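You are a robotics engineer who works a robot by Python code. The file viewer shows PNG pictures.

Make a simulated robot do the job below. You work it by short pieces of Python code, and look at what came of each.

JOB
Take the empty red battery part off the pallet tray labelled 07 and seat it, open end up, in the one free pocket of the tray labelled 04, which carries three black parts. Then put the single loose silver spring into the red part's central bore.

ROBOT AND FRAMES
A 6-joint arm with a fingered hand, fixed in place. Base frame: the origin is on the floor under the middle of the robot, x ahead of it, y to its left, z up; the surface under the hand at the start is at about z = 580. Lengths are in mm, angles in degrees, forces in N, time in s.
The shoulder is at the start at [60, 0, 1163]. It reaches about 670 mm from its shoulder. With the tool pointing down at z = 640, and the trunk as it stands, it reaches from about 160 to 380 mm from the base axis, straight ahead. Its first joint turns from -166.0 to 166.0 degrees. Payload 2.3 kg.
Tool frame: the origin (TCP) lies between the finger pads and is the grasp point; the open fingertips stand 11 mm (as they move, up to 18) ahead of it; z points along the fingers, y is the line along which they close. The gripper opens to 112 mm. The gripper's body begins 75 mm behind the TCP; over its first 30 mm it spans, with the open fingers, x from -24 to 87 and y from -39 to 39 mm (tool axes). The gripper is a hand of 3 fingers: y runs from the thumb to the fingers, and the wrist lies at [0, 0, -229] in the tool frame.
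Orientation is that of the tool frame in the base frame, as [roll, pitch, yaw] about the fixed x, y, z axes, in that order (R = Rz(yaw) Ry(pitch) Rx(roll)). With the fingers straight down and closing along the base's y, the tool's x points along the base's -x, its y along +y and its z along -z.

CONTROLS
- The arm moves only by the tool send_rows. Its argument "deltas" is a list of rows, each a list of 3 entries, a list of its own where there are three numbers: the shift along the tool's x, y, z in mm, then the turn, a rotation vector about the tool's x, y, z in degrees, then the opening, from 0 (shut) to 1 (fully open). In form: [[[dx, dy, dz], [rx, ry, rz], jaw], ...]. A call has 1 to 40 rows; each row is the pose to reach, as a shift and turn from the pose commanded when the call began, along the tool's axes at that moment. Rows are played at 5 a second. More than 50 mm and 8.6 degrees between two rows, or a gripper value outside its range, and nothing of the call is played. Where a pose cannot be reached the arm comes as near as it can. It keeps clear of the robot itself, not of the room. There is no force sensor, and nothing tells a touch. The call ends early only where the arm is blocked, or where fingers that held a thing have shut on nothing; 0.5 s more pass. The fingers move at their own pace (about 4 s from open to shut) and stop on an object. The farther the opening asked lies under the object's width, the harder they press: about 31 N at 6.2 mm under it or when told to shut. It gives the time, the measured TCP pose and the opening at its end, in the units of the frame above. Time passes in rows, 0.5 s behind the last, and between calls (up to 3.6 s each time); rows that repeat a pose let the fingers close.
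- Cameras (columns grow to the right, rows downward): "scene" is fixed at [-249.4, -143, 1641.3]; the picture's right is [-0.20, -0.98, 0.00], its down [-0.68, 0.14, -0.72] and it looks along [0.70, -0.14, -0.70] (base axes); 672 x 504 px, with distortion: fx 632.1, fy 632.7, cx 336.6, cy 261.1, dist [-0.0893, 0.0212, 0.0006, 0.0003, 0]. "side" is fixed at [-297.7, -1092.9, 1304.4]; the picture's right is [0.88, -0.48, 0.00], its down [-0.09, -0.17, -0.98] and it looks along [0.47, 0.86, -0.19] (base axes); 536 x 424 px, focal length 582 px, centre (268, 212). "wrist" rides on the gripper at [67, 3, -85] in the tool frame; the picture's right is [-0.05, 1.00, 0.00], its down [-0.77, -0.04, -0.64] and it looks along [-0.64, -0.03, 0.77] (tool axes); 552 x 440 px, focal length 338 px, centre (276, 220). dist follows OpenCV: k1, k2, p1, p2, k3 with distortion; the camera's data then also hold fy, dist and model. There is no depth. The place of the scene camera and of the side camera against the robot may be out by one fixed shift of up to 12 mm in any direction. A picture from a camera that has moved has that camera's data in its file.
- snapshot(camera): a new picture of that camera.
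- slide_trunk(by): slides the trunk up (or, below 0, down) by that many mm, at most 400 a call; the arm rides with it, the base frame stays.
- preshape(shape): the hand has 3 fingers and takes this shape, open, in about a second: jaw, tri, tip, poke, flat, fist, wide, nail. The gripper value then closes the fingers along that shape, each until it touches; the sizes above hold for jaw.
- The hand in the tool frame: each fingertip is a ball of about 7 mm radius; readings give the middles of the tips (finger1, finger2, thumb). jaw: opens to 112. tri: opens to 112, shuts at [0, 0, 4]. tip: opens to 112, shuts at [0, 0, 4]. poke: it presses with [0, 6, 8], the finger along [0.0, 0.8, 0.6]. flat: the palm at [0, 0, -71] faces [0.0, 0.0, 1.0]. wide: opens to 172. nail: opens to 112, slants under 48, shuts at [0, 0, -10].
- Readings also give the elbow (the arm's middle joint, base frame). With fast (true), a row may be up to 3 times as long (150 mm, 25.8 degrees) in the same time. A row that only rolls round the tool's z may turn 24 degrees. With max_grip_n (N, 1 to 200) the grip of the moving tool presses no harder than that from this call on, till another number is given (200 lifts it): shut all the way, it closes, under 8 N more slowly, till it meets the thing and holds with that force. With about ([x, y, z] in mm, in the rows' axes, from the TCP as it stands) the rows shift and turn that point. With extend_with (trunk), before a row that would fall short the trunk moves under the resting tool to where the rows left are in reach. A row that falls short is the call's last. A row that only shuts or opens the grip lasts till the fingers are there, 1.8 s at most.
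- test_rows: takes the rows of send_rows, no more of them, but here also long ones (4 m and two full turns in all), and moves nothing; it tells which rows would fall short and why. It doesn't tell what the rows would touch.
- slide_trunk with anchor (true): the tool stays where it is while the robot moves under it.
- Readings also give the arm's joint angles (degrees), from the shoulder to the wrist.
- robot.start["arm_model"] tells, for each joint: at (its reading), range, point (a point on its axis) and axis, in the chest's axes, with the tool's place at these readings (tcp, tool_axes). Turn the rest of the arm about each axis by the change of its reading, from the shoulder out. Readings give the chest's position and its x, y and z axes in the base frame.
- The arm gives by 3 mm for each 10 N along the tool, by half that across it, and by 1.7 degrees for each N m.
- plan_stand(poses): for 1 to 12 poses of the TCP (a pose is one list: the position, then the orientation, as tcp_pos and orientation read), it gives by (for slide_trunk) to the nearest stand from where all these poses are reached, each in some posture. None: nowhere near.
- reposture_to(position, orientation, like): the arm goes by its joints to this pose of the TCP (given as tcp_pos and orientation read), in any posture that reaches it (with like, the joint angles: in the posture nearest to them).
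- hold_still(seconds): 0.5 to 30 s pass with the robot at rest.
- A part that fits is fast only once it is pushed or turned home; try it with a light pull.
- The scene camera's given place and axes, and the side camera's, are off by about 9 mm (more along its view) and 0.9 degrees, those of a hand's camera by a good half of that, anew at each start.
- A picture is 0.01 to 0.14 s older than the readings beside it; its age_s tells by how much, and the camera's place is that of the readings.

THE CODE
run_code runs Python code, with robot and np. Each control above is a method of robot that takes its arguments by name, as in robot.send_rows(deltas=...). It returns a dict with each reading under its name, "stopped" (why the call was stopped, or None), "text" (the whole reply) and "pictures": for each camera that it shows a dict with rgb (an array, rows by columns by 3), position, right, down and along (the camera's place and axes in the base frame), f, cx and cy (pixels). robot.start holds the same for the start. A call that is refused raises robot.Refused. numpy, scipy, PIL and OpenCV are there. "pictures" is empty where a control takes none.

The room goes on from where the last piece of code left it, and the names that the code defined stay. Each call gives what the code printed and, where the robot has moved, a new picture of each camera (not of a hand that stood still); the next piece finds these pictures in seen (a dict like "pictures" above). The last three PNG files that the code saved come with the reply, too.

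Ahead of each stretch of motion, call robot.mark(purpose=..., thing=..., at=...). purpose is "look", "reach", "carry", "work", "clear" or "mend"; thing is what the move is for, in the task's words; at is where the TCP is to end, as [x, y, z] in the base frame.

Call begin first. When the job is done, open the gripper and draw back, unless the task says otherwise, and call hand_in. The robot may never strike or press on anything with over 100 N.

Request:
begin()

```text
The code runs in /workdir/runs/start0.
time: 0.0
tcp_pos: [327.7, -91.2, 1178.0]
orientation: [-179.9, 0.1, -179.9]
gripper_width: 111.9
shape: jaw
fingertips: [[10.2, 61.5, 5.1], [-9.3, 61.3, 5.3], [0.3, -63.5, 4.0]]
joint angles: [19.1, 10.6, 0.0, 81.0, -34.1, 107.2, -143.2]
elbow: [128.3, -23.0, 1381.8]
trunk travel left (down, up): [-518.0, 72.0]
chest position: [-0.2, 0.6, 1162.5]
chest axes: [[1.0, 0.0004, 0.0006], [-0.0004, 1.0, -0.0009], [-0.0006, 0.0009, 1.0]]
at 0 s; pictures: scene, wrist, side
```

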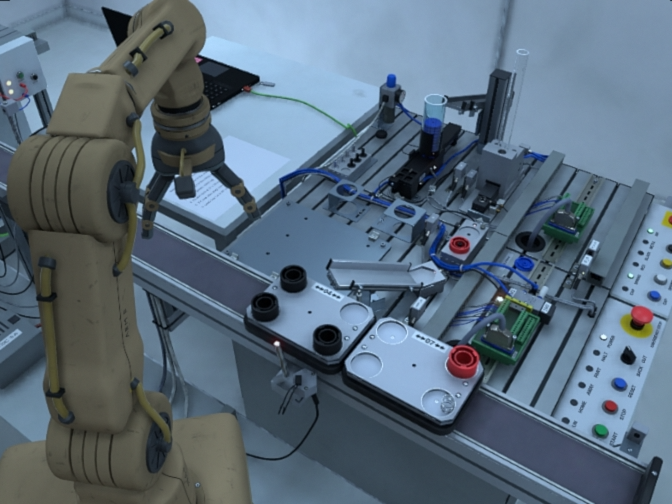

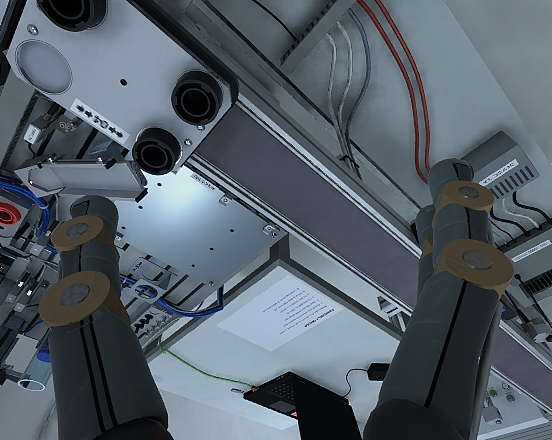

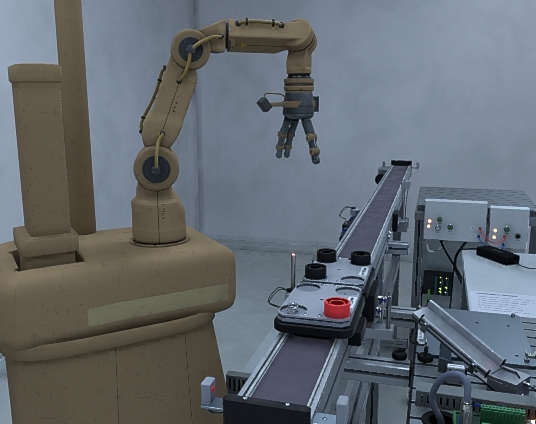

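```python
import cv2, json
from PIL import Image
s=robot.start
for k,v in s.items():
    if k!='pictures': print(k, v)
for k,p in s['pictures'].items():
    print(k,{a:b for a,b in p.items() if a!='rgb'})
def crop(p,box,sc,name):
    im=Image.fromarray(p['rgb']).crop(box)
    im=im.resize((im.width*sc,im.height*sc),Image.BICUBIC); im.save(name)
P0=s['pictures']
crop(P0['scene'],(230,240,500,440),4,'a.png')
crop(P0['side'],(260,230,400,350),7,'b.png')
crop(P0['wrist'],(0,0,280,240),4,'c.png')
```

```text
stopped None
text time: 0.0
tcp_pos: [327.7, -91.2, 1178.0]
orientation: [-179.9, 0.1, -179.9]
gripper_width: 111.9
shape: jaw
fingertips: [[10.2, 61.5, 5.1], [-9.3, 61.3, 5.3], [0.3, -63.5, 4.0]]
joint angles: [19.1, 10.6, 0.0, 81.0, -34.1, 107.2, -143.2]
elbow: [128.3, -23.0, 1381.8]
trunk travel left (down, up): [-518.0, 72.0]
chest position: [-0.2, 0.6, 1162.5]
chest axes: [[1.0, 0.0004, 0.0006], [-0.0004, 1.0, -0.0009], [-0.0006, 0.0009, 1.0]]
time 0.0
tcp_pos [327.7, -91.2, 1178.0]
orientation [-179.9, 0.1, -179.9]
gripper_width 111.9
shape jaw
fingertips [[10.2, 61.5, 5.1], [-9.3, 61.3, 5.3], [0.3, -63.5, 4.0]]
joint angles [19.1, 10.6, 0.0, 81.0, -34.1, 107.2, -143.2]
elbow [128.3, -23.0, 1381.8]
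trunk travel left (down, up) [-518.0, 72.0]
chest position [-0.2, 0.6, 1162.5]
chest axes [[1.0, 0.0004, 0.0006], [-0.0004, 1.0, -0.0009], [-0.0006, 0.0009, 1.0]]
arm_model {'at': [19.08, 10.62, 0.0, 80.96, -34.07, 107.19, -143.17], 'range': [[-164.0, 164.0], [-84.0, 118.0], [0.0, 0.0], [2.0, 147.0], [-164.0, 164.0], [-164.0, 164.0], [-172.0, 172.0]], 'point': [[60.6, -0.9, -141.2], [60.7, -1.0, 0.1], [72.7, -5.2, 67.5], [128.6, -24.6, 219.4], [193.2, -47.0, 247.4], [328.9, -93.9, 243.3], [328.9, -93.8, 173.3]], 'axis': [[-0.0006, 0.0009, -1.0], [0.3268, 0.9451, 0.0006], [0.0, 0.0, 0.0], [0.3268, 0.9451, 0.0006], [0.9447, -0.3267, -0.0284], [0.694, 0.5193, -0.4986], [0.0008, 0.0019, -1.0]], 'slides': [False, False, False, False, False, False, False], 'tcp': [329.1, -93.5, 14.6], 'tool_axes': [[-1.0, 0.001, -0.0008], [0.001, 1.0, 0.0019], [0.0008, 0.0019, -1.0]]}
scene {'position': array([-249.4, -143. , 1641.3]), 'right': array([-0.1978, -0.9802,  0.    ]), 'down': array([-0.6816,  0.1375, -0.7187]), 'along': array([ 0.7045, -0.1421, -0.6954]), 'f': 632.1, 'cx': 336.6, 'cy': 261.1, 'fy': 632.7, 'dist': array([-0.0893,  0.0212,  0.0006,  0.0003,  0.    ]), 'model': 'radial', 'age_s': 0.059}
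wrist {'position': array([ 260.9,  -87. , 1262.6]), 'right': array([0.0463, 0.9989, 0.0011]), 'down': array([ 0.7703, -0.0364,  0.6366]), 'along': array([ 0.636 , -0.0285, -0.7712]), 'f': 337.9, 'cx': 276.0, 'cy': 220.0, 'age_s': 0.017}
side {'position': array([ -297.7, -1092.9,  1304.4]), 'right': array([ 0.878 , -0.4786,  0.    ]), 'down': array([-0.0926, -0.1699, -0.9811]), 'along': array([ 0.4696,  0.8614, -0.1935]), 'f': 582.5, 'cx': 268.0, 'cy': 212.0, 'age_s': 0.084}
at 0 s; pictures: a.png, b.png, c.png
```

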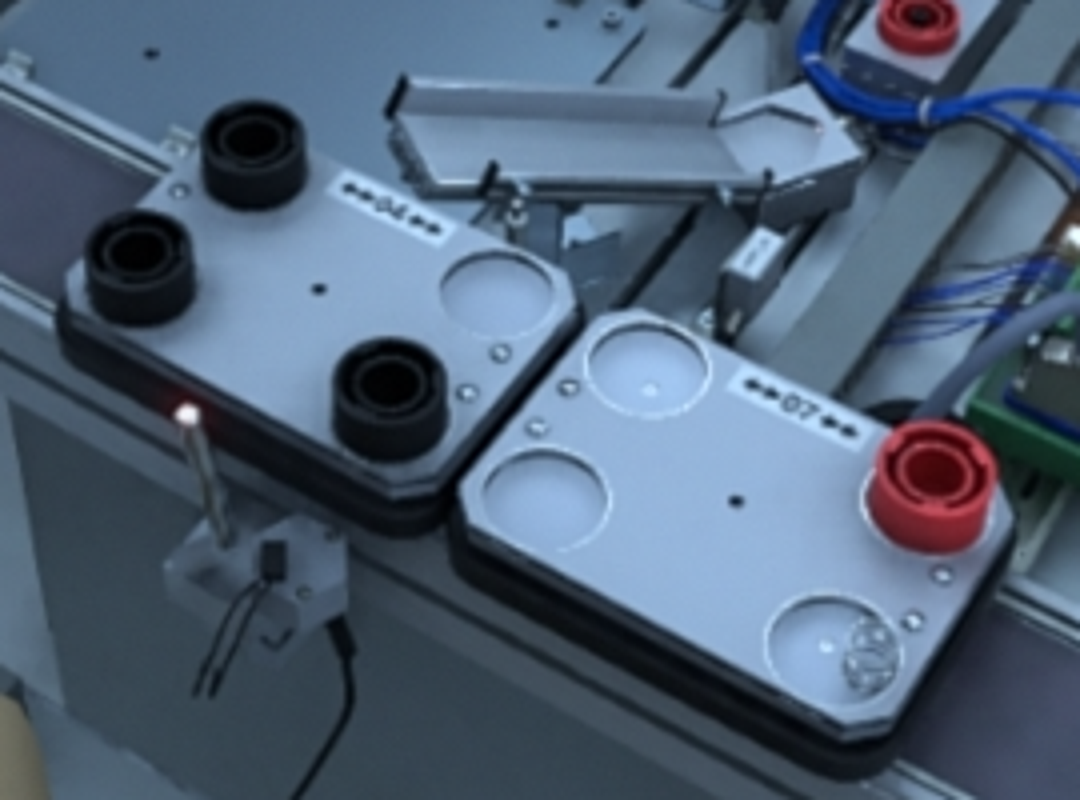

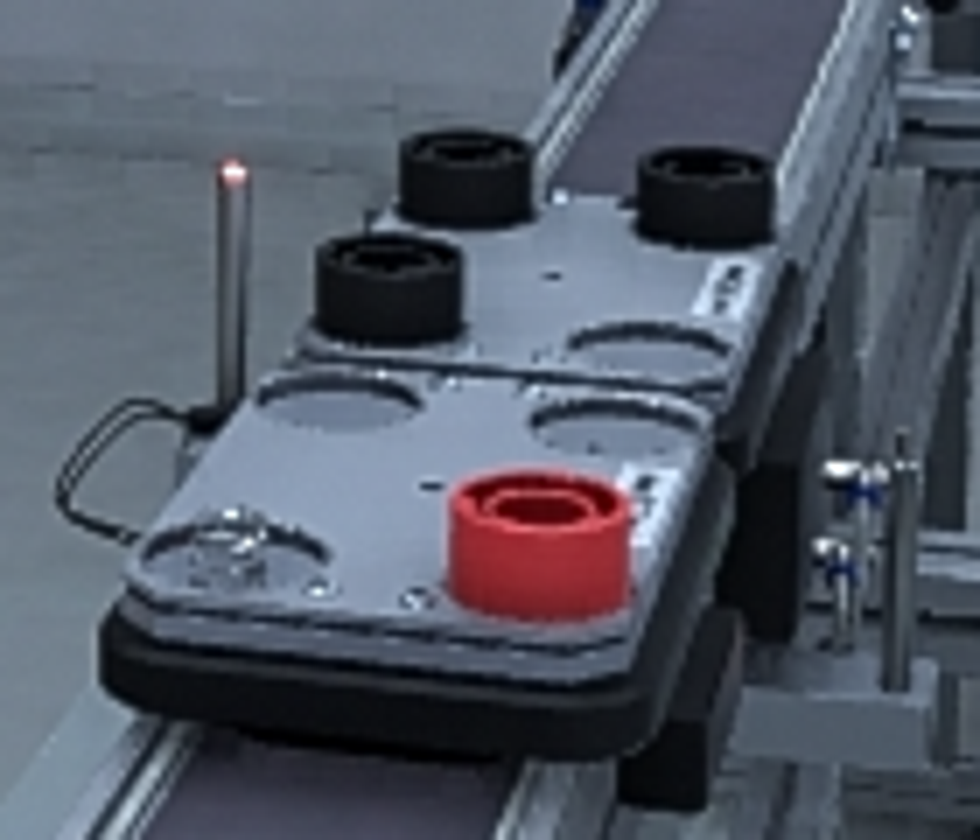

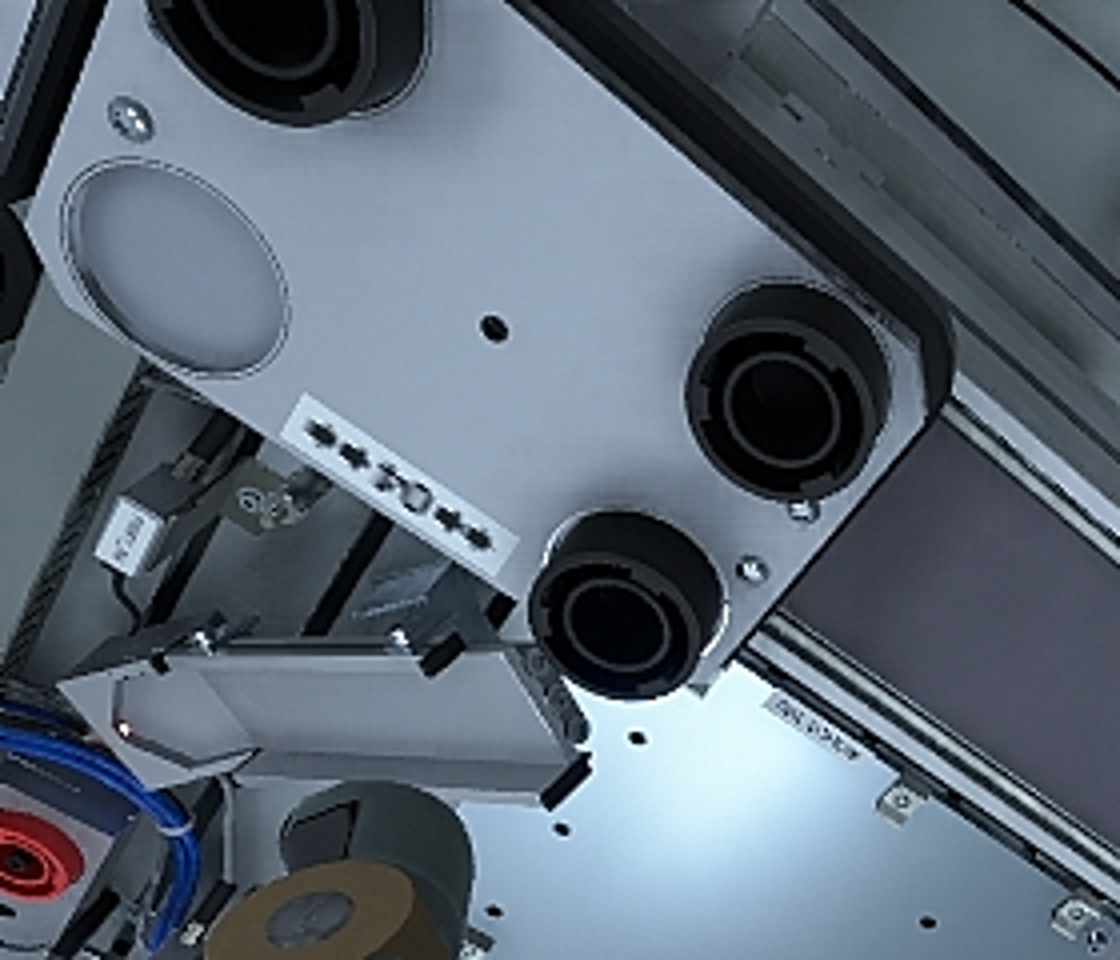

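```python
from scipy.spatial.transform import Rotation as Rot
from scipy.optimize import least_squares
np.set_printoptions(precision=2,suppress=True)
def ray(p,u,v):
    if 'dist' in p:
        K=np.array([[p['f'],0,p['cx']],[0,p['fy'],p['cy']],[0,0,1]])
        x,y=cv2.undistortPoints(np.array([[[u,v]]],float),K,np.array(p['dist']))[0,0]
    else:
        x,y=(u-p['cx'])/p['f'],(v-p['cy'])/p['f']
    d=x*np.array(p['right'])+y*np.array(p['down'])+np.array(p['along'])
    return np.array(p['position'],float),d/np.linalg.norm(d)
def proj(p,X):
    X=np.atleast_2d(np.array(X,float))-p['position']
    z=X@p['along'];x=X@p['right']/z;y=X@p['down']/z
    if 'dist' in p:
        k1,k2,p1,p2,k3=p['dist'];r=x*x+y*y
        g=1+k1*r+k2*r*r+k3*r**3
        x,y=x*g+2*p1*x*y+p2*(r+2*x*x),y*g+p1*(r+2*y*y)+2*p2*x*y
    return np.c_[p['cx']+p['f']*x,p['cy']+p.get('fy',p['f'])*y]
def tri(obs):
    A=np.zeros((3,3));b=np.zeros(3);rs=[ray(*o) for o in obs]
    for o,d in rs:
        M=np.eye(3)-np.outer(d,d);A+=M;b+=M@o
    X=np.linalg.solve(A,b)
    return X,[round(float(np.linalg.norm(np.cross(X-o,d))),1) for o,d in rs]
def onz(p,u,v,z):
    o,d=ray(p,u,v);return o+d*(z-o[2])/d[2]
sc,sd,wr=P0['scene'],P0['side'],P0['wrist']
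A=lambda x,y:(sc,230+x/4-.5,240+y/4-.5)
B=lambda x,y:(sd,260+x/7-.5,230+y/7-.5)
C=lambda x,y:(wr,x/4-.5,y/4-.5)
feat={'hole04':[A(319,289),B(552,275),C(494,328)],
'free':[A(497,294),B(650,348),C(175,268)],
'blkFar':[A(254,139),B(706,163),C(616,624)],
'blkNear':[A(139,251),B(467,148),C(782,410)],
'blk3':[A(390,380),B(389,255)],
'hole07':[A(736,501),B(432,486)],
'red':[A(936,466),B(540,503)],
'spr':[A(869,657),B(240,545)],
'pk_spr':[A(833,650),B(235,555)],
'pk7a':[A(647,368),B(617,427)],
'pk7b':[A(546,498),B(340,402)]}
for k,o in feat.items():
    print(k,*tri(o), '| sc+sd',tri(o[:2])[0], ('| sc+wr',tri([o[0],o[2]]),'sd+wr',tri(o[1:])) if len(o)>2 else '')
crop(sc,(415,335,490,425),10,'a.png')
crop(sd,(275,285,360,330),12,'b.png')
```

```text
hole04 [ 336.62 -216.77  979.25] [7.0, 3.8, 6.6] | sc+sd [ 328.38 -221.09  983.14] ('| sc+wr', (array([ 348.93, -223.97,  957.68]), [0.6, 0.6]), 'sd+wr', (array([ 339.69, -212.02,  981.55]), [2.9, 2.9]))
free [ 323.69 -277.77  976.99] [6.8, 3.9, 6.1] | sc+sd [ 315.99 -281.58  981.17] ('| sc+wr', (array([ 332.94, -286.05,  959.37]), [1.0, 1.0]), 'sd+wr', (array([ 326.96, -272.47,  979.25]), [2.0, 2.0]))
blkFar [ 395.36 -203.47  999.32] [7.6, 3.5, 5.7] | sc+sd [ 387.92 -208.53 1002.72] ('| sc+wr', (array([ 413.49, -210.81,  973.07]), [0.6, 0.6]), 'sd+wr', (array([ 398.61, -198.96, 1001.55]), [0.3, 0.3]))
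blkNear [ 348.55 -156.64  999.72] [7.2, 3.4, 6.6] | sc+sd [ 340.42 -161.46 1003.04] ('| sc+wr', (array([ 364.46, -161.44,  973.82]), [0.3, 0.3]), 'sd+wr', (array([ 351.54, -152.43, 1002.02]), [2.8, 2.8]))
blk3 [ 267.5  -234.59 1001.63] [0.7, 0.7] | sc+sd [ 267.5  -234.59 1001.63] 
hole07 [ 212.94 -337.52  980.15] [0.4, 0.4] | sc+sd [ 212.94 -337.52  980.15] 
red [ 200.45 -398.57  997.76] [0.0, 0.0] | sc+sd [ 200.45 -398.57  997.76] 
spr [ 146.17 -359.97  984.36] [1.3, 1.3] | sc+sd [ 146.17 -359.97  984.36] 
pk_spr [ 152.06 -350.88  979.07] [0.5, 0.5] | sc+sd [ 152.06 -350.88  979.07] 
pk7a [ 274.44 -324.37  979.65] [1.8, 1.8] | sc+sd [ 274.44 -324.37  979.65] 
pk7b [ 225.7  -277.51  981.05] [0.3, 0.3] | sc+sd [ 225.7  -277.51  981.05]
at 0 s; pictures: a.png, b.png
```

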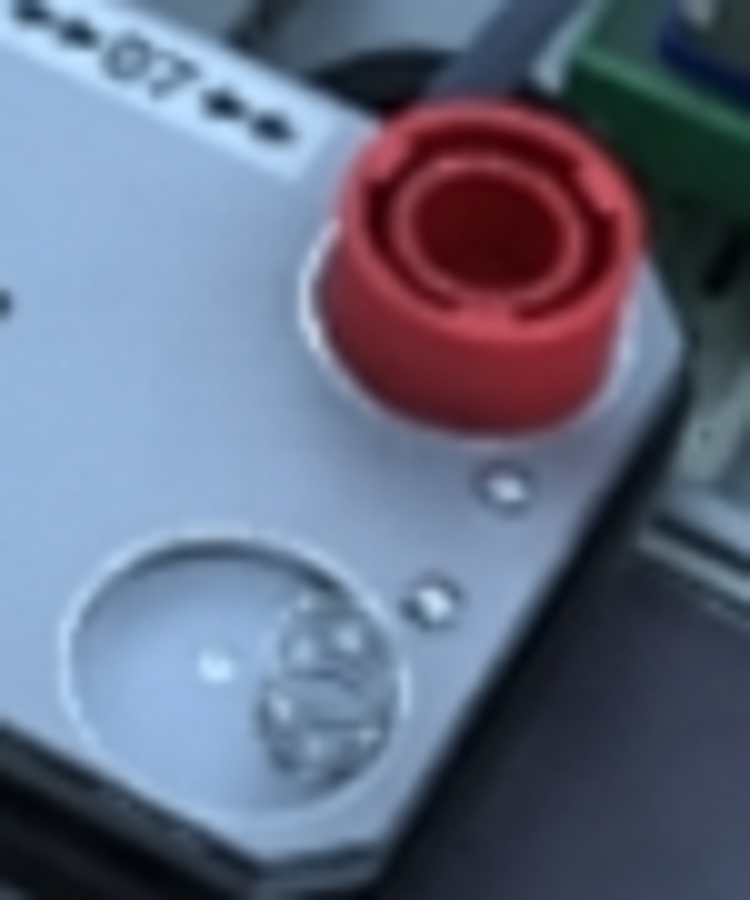

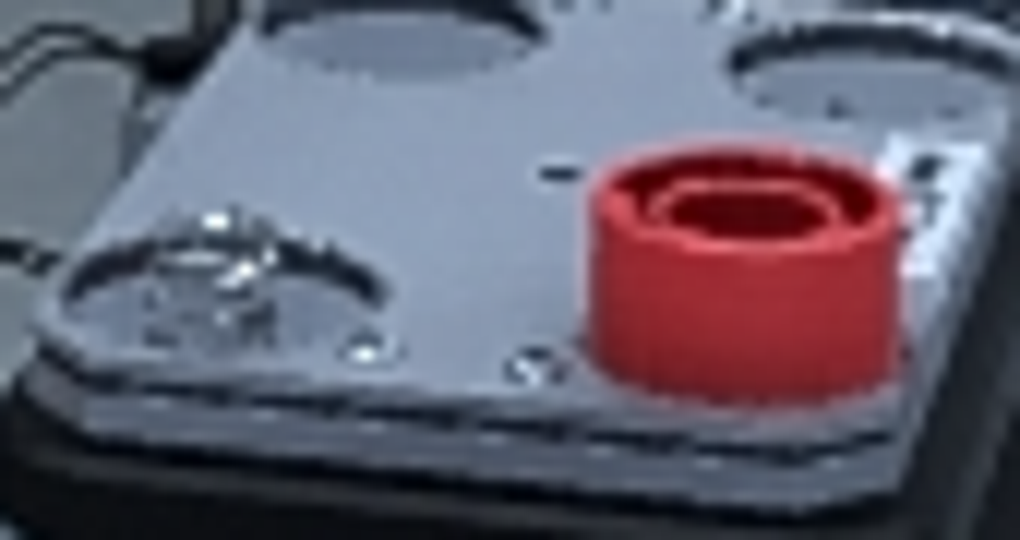

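```python
print('pole',tri([A(187,412),B(233,172)]))
def RY(yaw): return Rot.from_euler('xyz',[180,0,yaw],degrees=True)
cmd={'p':np.array(s['tcp_pos'],float),'R':Rot.from_euler('xyz',s['orientation'],degrees=True),'j':1.0}
def rows_for(poses):
    out=[]
    for p,R,j in poses:
        out.append([list(map(float,cmd['R'].inv().apply(np.array(p)-cmd['p']))),list(map(float,(cmd['R'].inv()*R).as_rotvec(degrees=True))),float(j)])
    return out
def ease(t): return 0.5-0.5*np.cos(np.pi*t)
def line(p,R=None,j=None,n=None,step=22,via=None):
    p=np.array(p,float);R=cmd['R'] if R is None else R;j=cmd['j'] if j is None else j
    rv=(cmd['R'].inv()*R).as_rotvec()
    ctrl=[cmd['p']]+[np.array(v,float) for v in (via or [])]+[p]
    from math import comb
    m=len(ctrl)-1;ts=np.linspace(0,1,200)
    cur=np.array([sum(comb(m,i)*t**i*(1-t)**(m-i)*c for i,c in enumerate(ctrl)) for t in ts])
    L=np.r_[0,np.cumsum(np.linalg.norm(np.diff(cur,axis=0),axis=1))]+ts*1e-6
    if n is None: n=int(max(2,np.ceil(L[-1]/step),np.ceil(np.degrees(np.linalg.norm(rv))/5)))
    out=[]
    for i in range(1,n+1):
        e=ease(i/n)
        out.append((np.array([np.interp(e*L[-1],L,cur[:,k]) for k in range(3)]),cmd['R']*Rot.from_rotvec(rv*e),cmd['j']+(j-cmd['j'])*min(1,i/n*1.15)))
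    return out
log=[]
def go(poses,**kw):
    r=robot.send_rows(deltas=rows_for(poses),**kw)
    cmd['p'],cmd['R'],cmd['j']=np.array(poses[-1][0],float),poses[-1][1],poses[-1][2]
    print(r['text']);print('stopped',r['stopped'],'cmd',cmd['p'])
    log.append(r);return r
print(robot.plan_stand(poses=[[204,-395,1000,180,0,135],[204,-395,1070,180,0,135],[322,-276,1000,180,0,135],[322,-276,1070,180,0,135],[150,-358,990,180,0,135]])['text'])
print(robot.test_rows(deltas=rows_for([([215,-315,1100],RY(135),.6),([204,-395,1060],RY(135),.6),([204,-395,1000],RY(135),.6),([322,-276,1050],RY(135),.6),([322,-276,1000],RY(135),.6),([150,-358,990],RY(135),.6)]))['text'])
```

```text
pole (array([ 260.68, -167.58, 1009.14]), [0.2, 0.2])
by: None
every row is in reach
fingertips at the last pose, as now bent (base frame): [[187.0, -307.0, 984.0], [201.0, -322.0, 984.0], [105.0, -403.0, 985.0]]
at 0 s; pictures: scene, wrist, side
```

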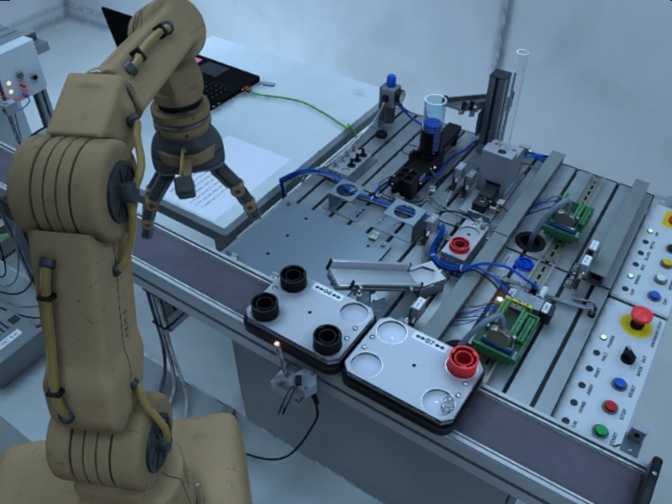

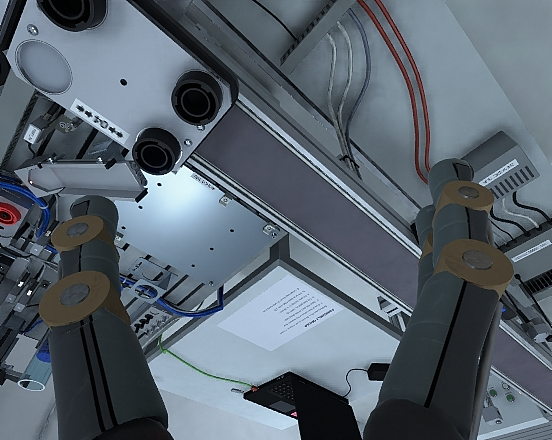

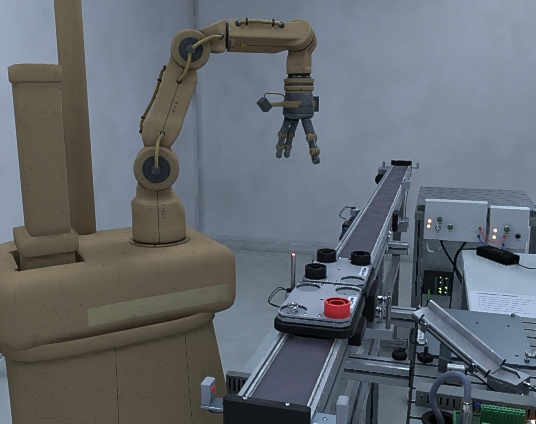

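```python
robot.mark(purpose="reach",thing="empty red battery part on tray 07",at=[204,-395,1002])
r=go(line([222,-318,1095],RY(135),0.75,step=24))
```

```text
time: 3.3
tcp_pos: [223.4, -319.2, 1096.8]
orientation: [-180.0, -0.1, 135.2]
gripper_width: 83.5
shape: jaw
fingertips: [[10.6, 48.5, 5.8], [-9.5, 49.7, 4.3], [0.2, -49.6, 3.9]]
joint angles: [62.7, 31.9, 0.0, 70.7, -27.7, 92.7, -135.5]
elbow: [124.5, -132.4, 1340.6]
joints allow a turn about the tool's z of: [300.0, -30.0]
trunk travel left (down, up): [-518.0, 72.0]
chest position: [-1.1, -0.7, 1163.3]
chest axes: [[1.0, 0.0, 0.0008], [0.0, 1.0, -0.0001], [-0.0008, 0.0001, 1.0]]
stopped None cmd [ 222. -318. 1095.]
at 3 s; pictures: scene, wrist, side
```

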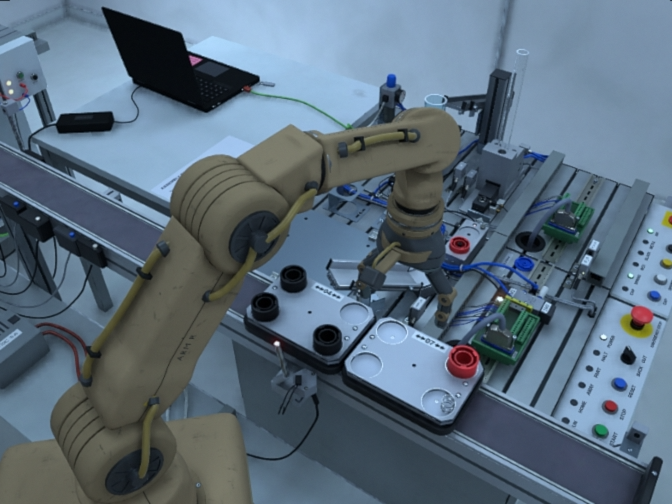

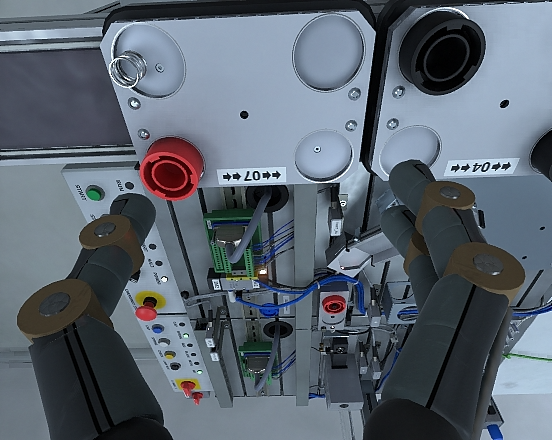

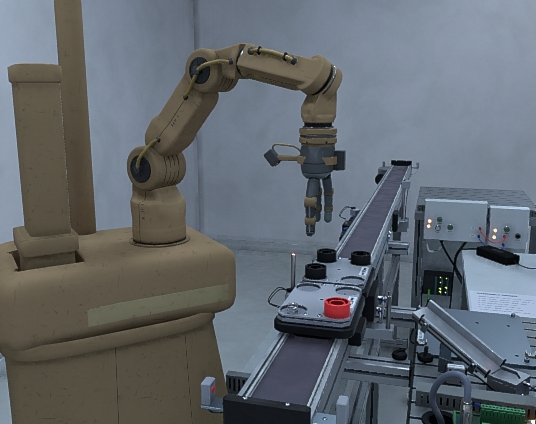

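```python
P1=dict(seen);r1=r
w1=P1['wrist'];print({a:b for a,b in w1.items() if a!='rgb'})
crop(w1,(90,10,270,210),6,'a.png')
crop(w1,(280,0,552,200),5,'b.png')
crop(w1,(100,35,160,100),16,'c.png')
```

```text
{'position': array([ 179.3, -269.4, 1181.7]), 'right': array([ 0.74,  0.68, -0.  ]), 'down': array([ 0.52, -0.57,  0.63]), 'along': array([ 0.43, -0.47, -0.77]), 'f': 337.9, 'cx': 276.0, 'cy': 220.0, 'age_s': 0.023}
at 3 s; pictures: a.png, b.png, c.png
```

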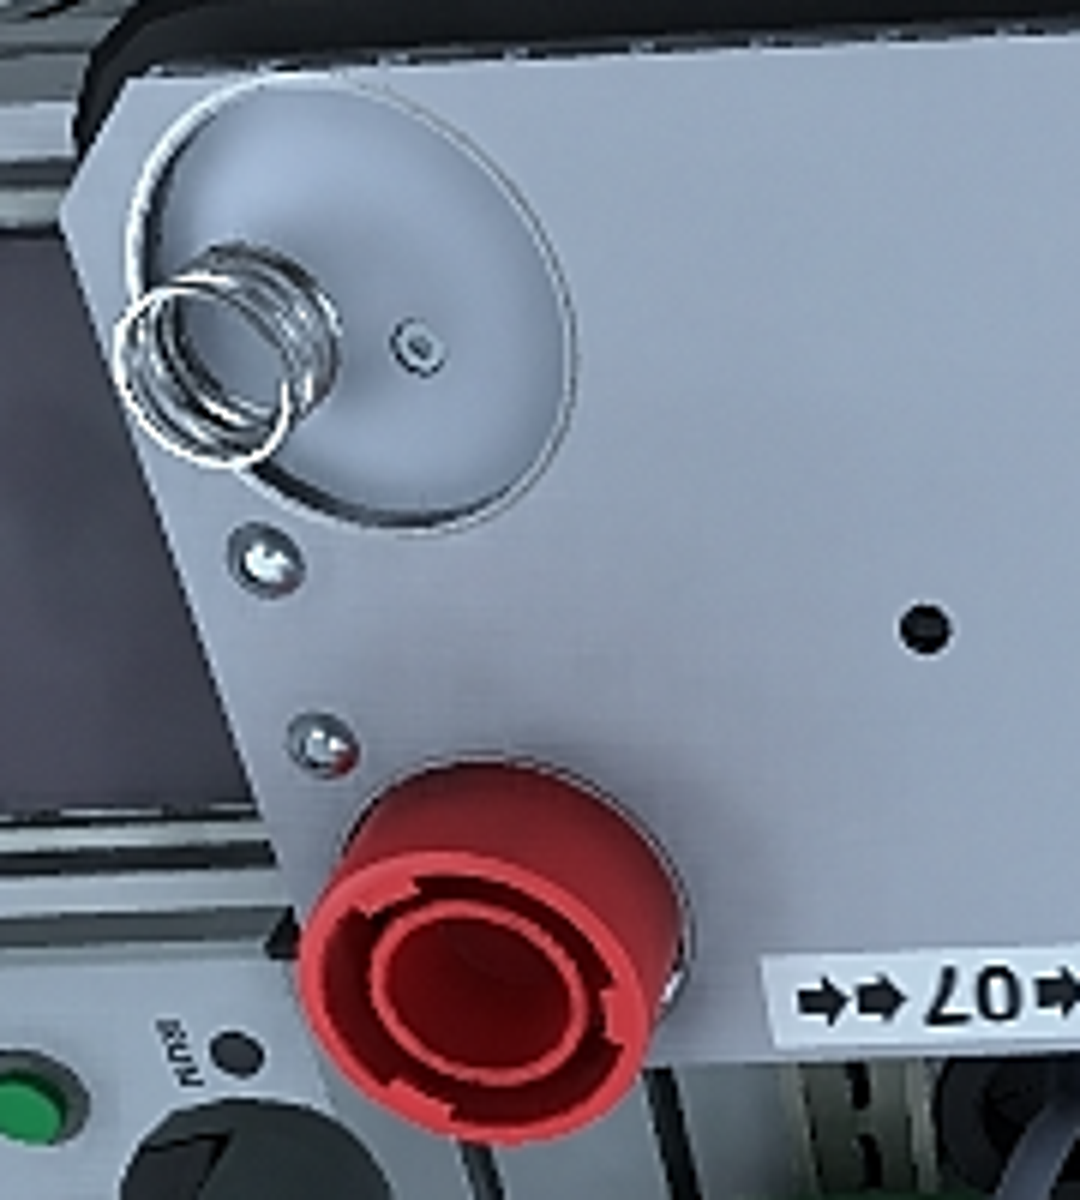

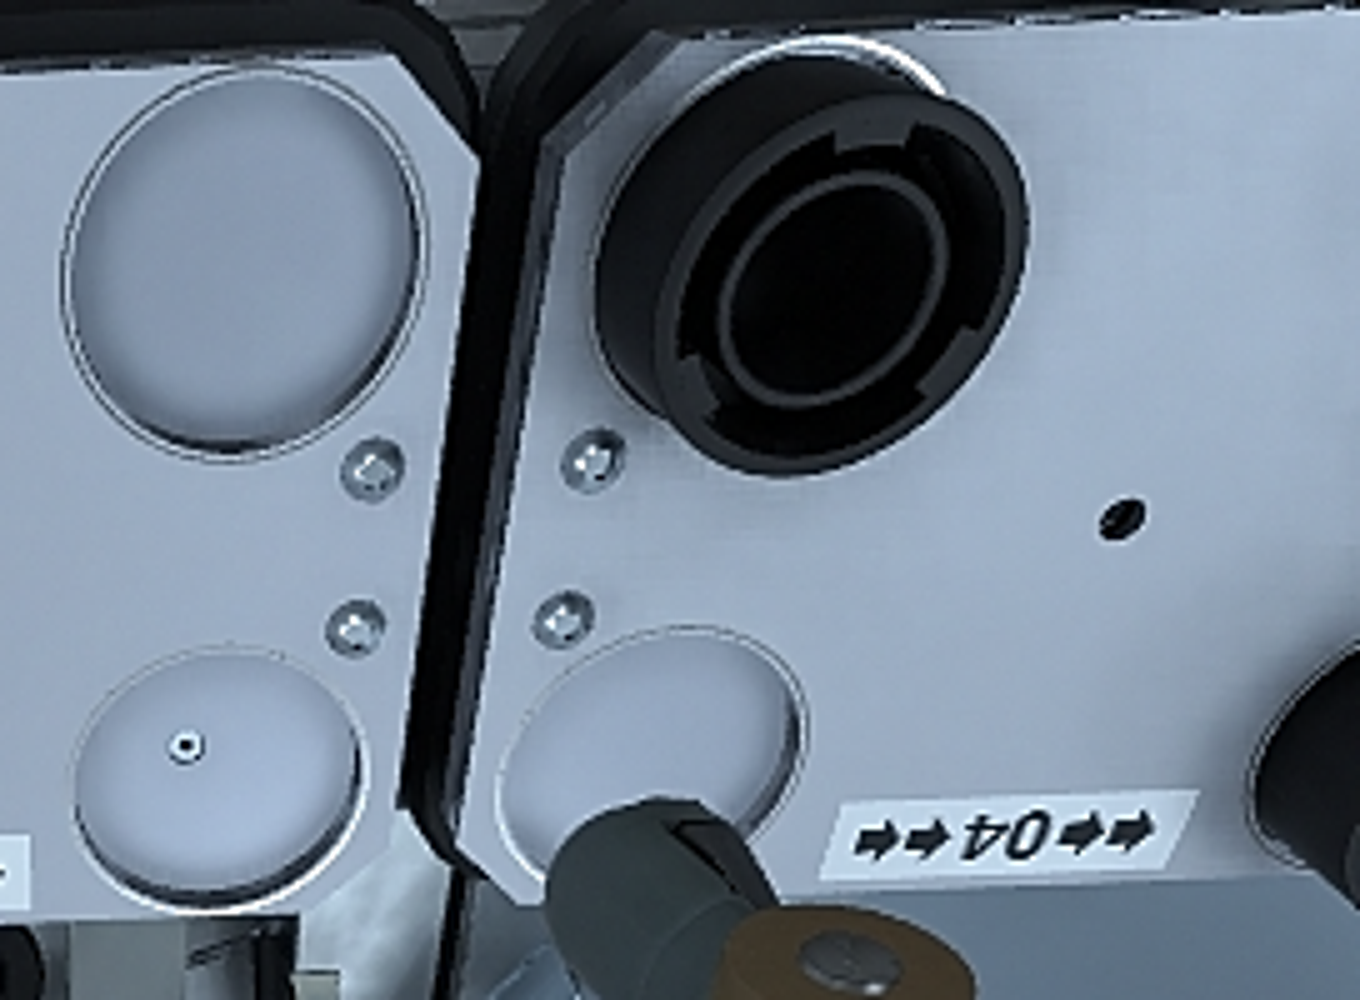

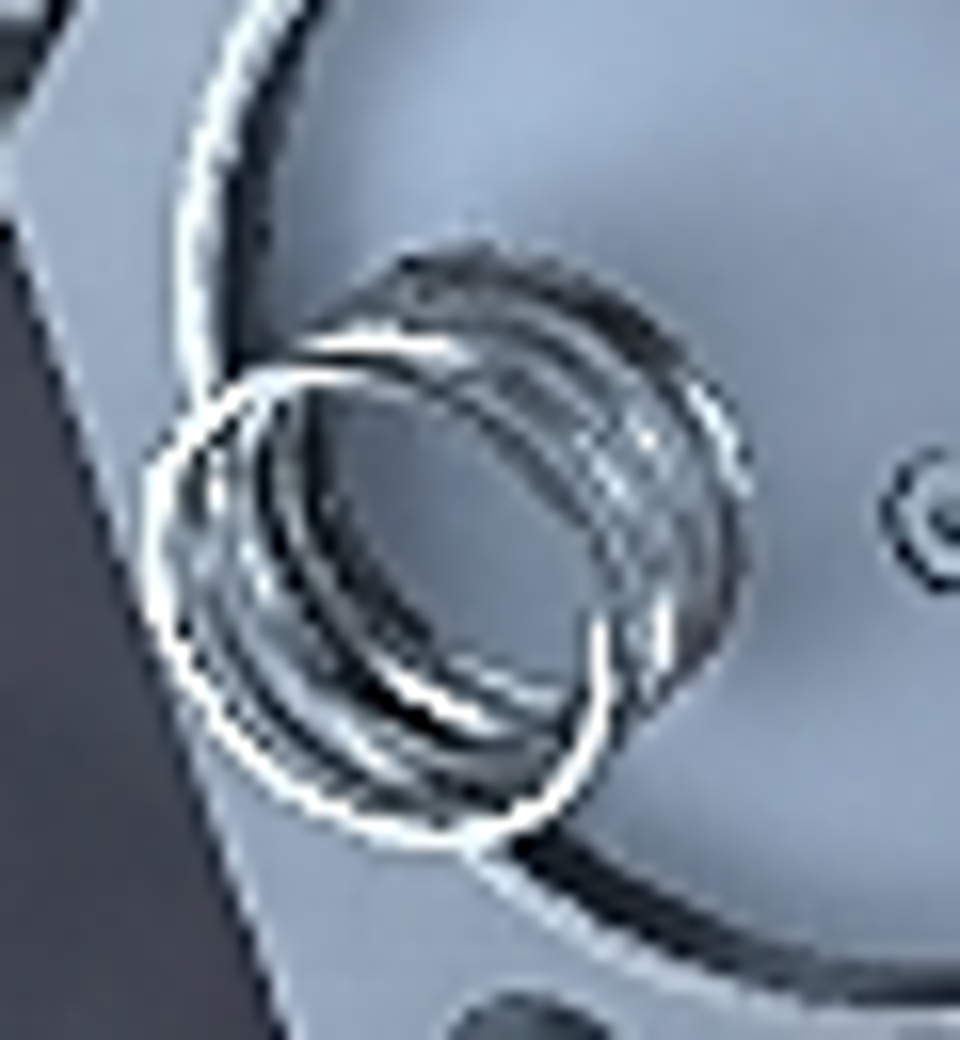

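```python
views={'sc':('scene',sc),'sd':('side',sd),'w0':('wrist',wr),'w1':('wrist',w1)}
def mk(v,x0,y0,k): return lambda x,y:(v,x0+x/k-.5,y0+y/k-.5)
a=mk('sc',230,240,4);b=mk('sd',260,230,7);c=mk('w0',0,0,4);d=mk('w1',90,10,6);e=mk('w1',280,0,5)
pts={'hole04':[a(319,289),b(552,275),c(494,328),e(1122,519)],
'hole07':[a(736,501),b(432,486),d(925,629)],
's04a':[a(500,353),c(130,118),e(564,621)],
's04b':[a(467,392),e(593,461)],
's07a':[a(569,387),e(356,629)],
's07b':[a(537,427),e(372,469)],
's07c':[a(942,575),b(416,599),d(323,745)],
's07d':[a(913,621),b(318,589),d(265,561)],
's04c':[a(179,190),c(752,570)],
'blkFar':[a(254,139),b(706,163),c(616,624)],
'blkNear':[a(139,251),b(467,148),c(782,410)],
'blk3':[a(390,380),b(389,255),e(833,292)],
'red':[a(936,470),b(540,506),d(478,994)],
'red2':[('sc',459.3,243.3),c(17,862),('w1',334.5,305.3)],
}
circ={}
def adj(p,q):
    M=np.array([p['right'],p['down'],p['along']]).T
    U,_,Vt=np.linalg.svd(M);M=U@Vt
    M2=M@Rot.from_rotvec(np.radians(q[3:6])).as_matrix()
    o=dict(p);o['position']=p['position']+M@q[:3];o['right'],o['down'],o['along']=M2.T
    return o
def circ_res(p,uv,C,rad):
    t=np.linspace(0,2*np.pi,2)
    out=[]
    X=np.array([onz(p,u,v,C[2]) for u,v in uv]) if 'dist' in p else onzv(p,uv,C[2])
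    dd=X-C;n=dd/np.linalg.norm(dd,axis=1)[:,None]
    tt=np.c_[-n[:,1],n[:,0],0*n[:,0]]
    q0=proj(p,C+rad*n);q1=proj(p,C+rad*n+0.1*tt);T=q1-q0;T/=np.linalg.norm(T,axis=1)[:,None]
    D=np.array(uv)-q0
    return D[:,0]*T[:,1]-D[:,1]*T[:,0]
def onzv(p,uv,z):
    uv=np.array(uv,float)
    D=np.outer((uv[:,0]-p['cx'])/p['f'],p['right'])+np.outer((uv[:,1]-p['cy'])/p['f'],p['down'])+p['along']
    return p['position']+D*((z-p['position'][2])/D[:,2])[:,None]
def BA(verbose=True,extra=None):
    wv=[k for k,v in views.items() if v[0]=='wrist'];names=list(pts)
    x0=np.r_[np.zeros(18+6*len(wv)),np.concatenate([tri([(views[o[0]][1],o[1],o[2]) for o in pts[n]])[0] for n in names])]
    def un(x):
        cams={}
        for k,(t,p) in views.items():
            q={'scene':x[0:6],'side':x[6:12],'wrist':x[12:18]}[t]
            if t=='wrist': i=wv.index(k);q=q+x[18+6*i:24+6*i]
            cams[k]=adj(p,q)
        return cams,dict(zip(names,x[18+6*len(wv):].reshape(-1,3)))
    def f(x):
        cams,X=un(x);r=[x[0:6]/[7,7,9,.6,.6,.6],x[6:12]/[7,7,9,.6,.6,.6],x[12:18]/[3,3,3.5,.35,.35,.35],x[18:18+6*len(wv)]/np.tile([.5,.5,.5,.08,.08,.08],len(wv))]
        for n in names:
            for v,u,w in pts[n]: r.append((proj(cams[v],X[n])[0]-[u,w])/(0.4 if n[0] in 'hs' else 0.8))
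        r.append([(X['hole04'][2]-X['hole07'][2])/.3,(X['s04a'][2]-X['s07d'][2])/.3,(X['s07c'][2]-X['s07d'][2])/.3,(X['s04c'][2]-X['s07d'][2])/.3])
        if extra: r.append(extra(x,cams,X))
        return np.concatenate(r)
    S=least_squares(f,x0,loss='soft_l1',f_scale=2);cams,X=un(S.x)
    sd_=np.sqrt(np.diag(np.linalg.inv(S.jac.T@S.jac)))
    if verbose:
        print('cost',S.cost,'\n',S.x[:18].reshape(3,6),'\nsd wrist',sd_[12:18]);print(S.x[18:18+6*len(wv)].reshape(-1,6))
        for i,n in enumerate(names): print(n,X[n],sd_[18+6*len(wv)+3*i:][:3],[round(float(np.linalg.norm(proj(cams[v],X[n])[0]-[u,w])),1) for v,u,w in pts[n]])
    return S.x,cams,X
xx,cams,X=BA()
def fitc(p,uv,z):
    Q=onzv(p,uv,z)[:,:2];m=Q.mean(0)
    S=least_squares(lambda q:np.linalg.norm(Q-q[:2],axis=1)-q[2],[*m,10],loss='soft_l1',f_scale=.3);return S.x,round(float(np.std(S.fun)),2)
U=lambda f,L:[f(*q)[1:] for q in L]
print('red top',fitc(cams['w1'],U(d,[(298,968),(330,893),(440,852),(560,886),(650,1015),(620,1100),(515,1144),(400,1115),(325,1045)]),X['red'][2]))
print('free',fitc(cams['w0'],U(c,[(62,225),(130,157),(230,200),(290,305),(222,379),(120,335)]),X['hole04'][2]))
print('free',fitc(cams['w1'],U(e,[(497,800),(560,680),(690,625),(780,660),(809,730),(770,825),(520,865)]),X['hole04'][2]))
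```

```text
cost 7.685834589816035 
 [[  0.7    2.91 -19.88   0.11   0.04  -0.02]
 [  3.91   6.94  -1.48  -0.67   0.27  -0.01]
 [ -0.74  -3.72  -5.5    0.15   0.13   0.09]] 
sd wrist [1.69 2.91 3.58 0.27 0.23 0.2 ]
[[-0.19  0.   -0.01  0.02 -0.01  0.  ]
 [ 0.17 -0.09 -0.08 -0.01  0.02  0.  ]]
hole04 [ 341.09 -222.92  962.  ] [3.27 2.18 4.69] [0.1, 0.1, 0.1, 0.1]
hole07 [ 218.98 -344.94  962.01] [2.44 2.85 4.68] [0.1, 0.1, 0.1]
s04a [ 298.17 -281.02  962.45] [2.96 2.43 4.63] [0.2, 0.1, 0.1]
s04b [ 283.03 -265.78  962.19] [3.11 2.31 5.24] [0.1, 0.1]
s07a [ 278.03 -301.11  962.51] [3.16 2.61 5.36] [0.0, 0.0]
s07b [ 262.15 -285.66  963.62] [2.87 2.43 5.12] [0.1, 0.1]
s07c [ 175.93 -402.89  962.5 ] [2.22 3.32 4.6 ] [0.1, 0.1, 0.0]
s07d [ 160.62 -387.64  962.48] [2.11 3.18 4.61] [0.1, 0.1, 0.1]
s04c [ 399.96 -179.23  962.48] [3.7  2.16 4.62] [0.0, 0.0]
blkFar [ 403.35 -208.67  980.79] [3.86 2.37 4.88] [0.4, 0.5, 0.3]
blkNear [ 355.33 -159.85  980.31] [3.5  2.05 4.96] [0.3, 0.1, 0.2]
blk3 [ 277.84 -236.95  981.13] [3.03 2.11 4.97] [0.5, 0.3, 0.2]
red [ 204.55 -407.84  980.32] [2.43 3.41 4.57] [0.4, 0.1, 0.3]
red2 [ 587.12 -560.28  816.45] [7.2  6.36 6.91] [0.1, 0.6, 0.6]
red top (array([ 205.15, -409.09,   20.03]), 0.11)
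free (array([ 327.02, -285.68,   22.  ]), 0.05)
free (array([ 327.09, -286.19,   22.13]), 0.23)
at 3 s; pictures: none, as the robot has not moved
```

```python
from PIL import ImageDraw
def tipsW(r):
    R=Rot.from_euler('xyz',r['orientation'],degrees=True);return np.array(r['tcp_pos'])+R.apply(r['fingertips'])
def ball(p,C,rad=7):
    v=C-p['position'];v/=np.linalg.norm(v);a_=np.cross(v,[0.1,0.2,1]);a_/=np.linalg.norm(a_);b_=np.cross(v,a_)
    t=np.linspace(0,2*np.pi,50);return C+rad*(np.outer(np.cos(t),a_)+np.outer(np.sin(t),b_))
def ring(C,rad):
    t=np.linspace(0,2*np.pi,80);return np.array(C)+rad*np.c_[np.cos(t),np.sin(t),0*t]
def ov(p,box,k,curves,gamma=1):
    im=Image.fromarray((255*(p['rgb']/255.)**gamma).astype(np.uint8)).crop(box);im=im.resize((im.width*k,im.height*k),Image.BICUBIC);D=ImageDraw.Draw(im)
    cols=['yellow','cyan','lime','magenta','orange','white']
    for i,cv in enumerate(curves):
        q=(proj(p,cv)+.5-box[:2])*k;D.line([tuple(x) for x in q],fill=cols[i%6],width=1)
    return im
def hcat(ims,name):
    W=sum(i.width for i in ims);H=max(i.height for i in ims);o=Image.new('RGB',(W,H));x=0
    for i in ims:o.paste(i,(x,0));x+=i.width
    o.save(name)
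ims=[];ims2=[]
for rr,P in((s,P0),(r1,P1)):
    for nm,q,L in(('side',xx[6:12],ims),('scene',xx[:6],ims2)):
        p=adj(P[nm],q);T=tipsW(rr);m=proj(p,[rr['tcp_pos']])[0].astype(int)
        h=35 if nm=='side' else 70
        L.append(ov(p,(m[0]-h,m[1]-h,m[0]+h,m[1]+h),700//(2*h),[ball(p,t) for t in T],.7))
hcat(ims,'a.png');hcat(ims2,'b.png')
p=adj(w1,xx[12:18]);p0=adj(wr,xx[12:18])
i1=ov(p0,(30,130,530,300),3,[ball(p0,t) for t in tipsW(s)],.6);i2=ov(p,(30,130,530,300),3,[ball(p,t) for t in tipsW(r1)],.6)
Image.fromarray(np.vstack([i1,i2])).save('c.png')
```

```text
at 3 s; pictures: a.png, b.png, c.png
```

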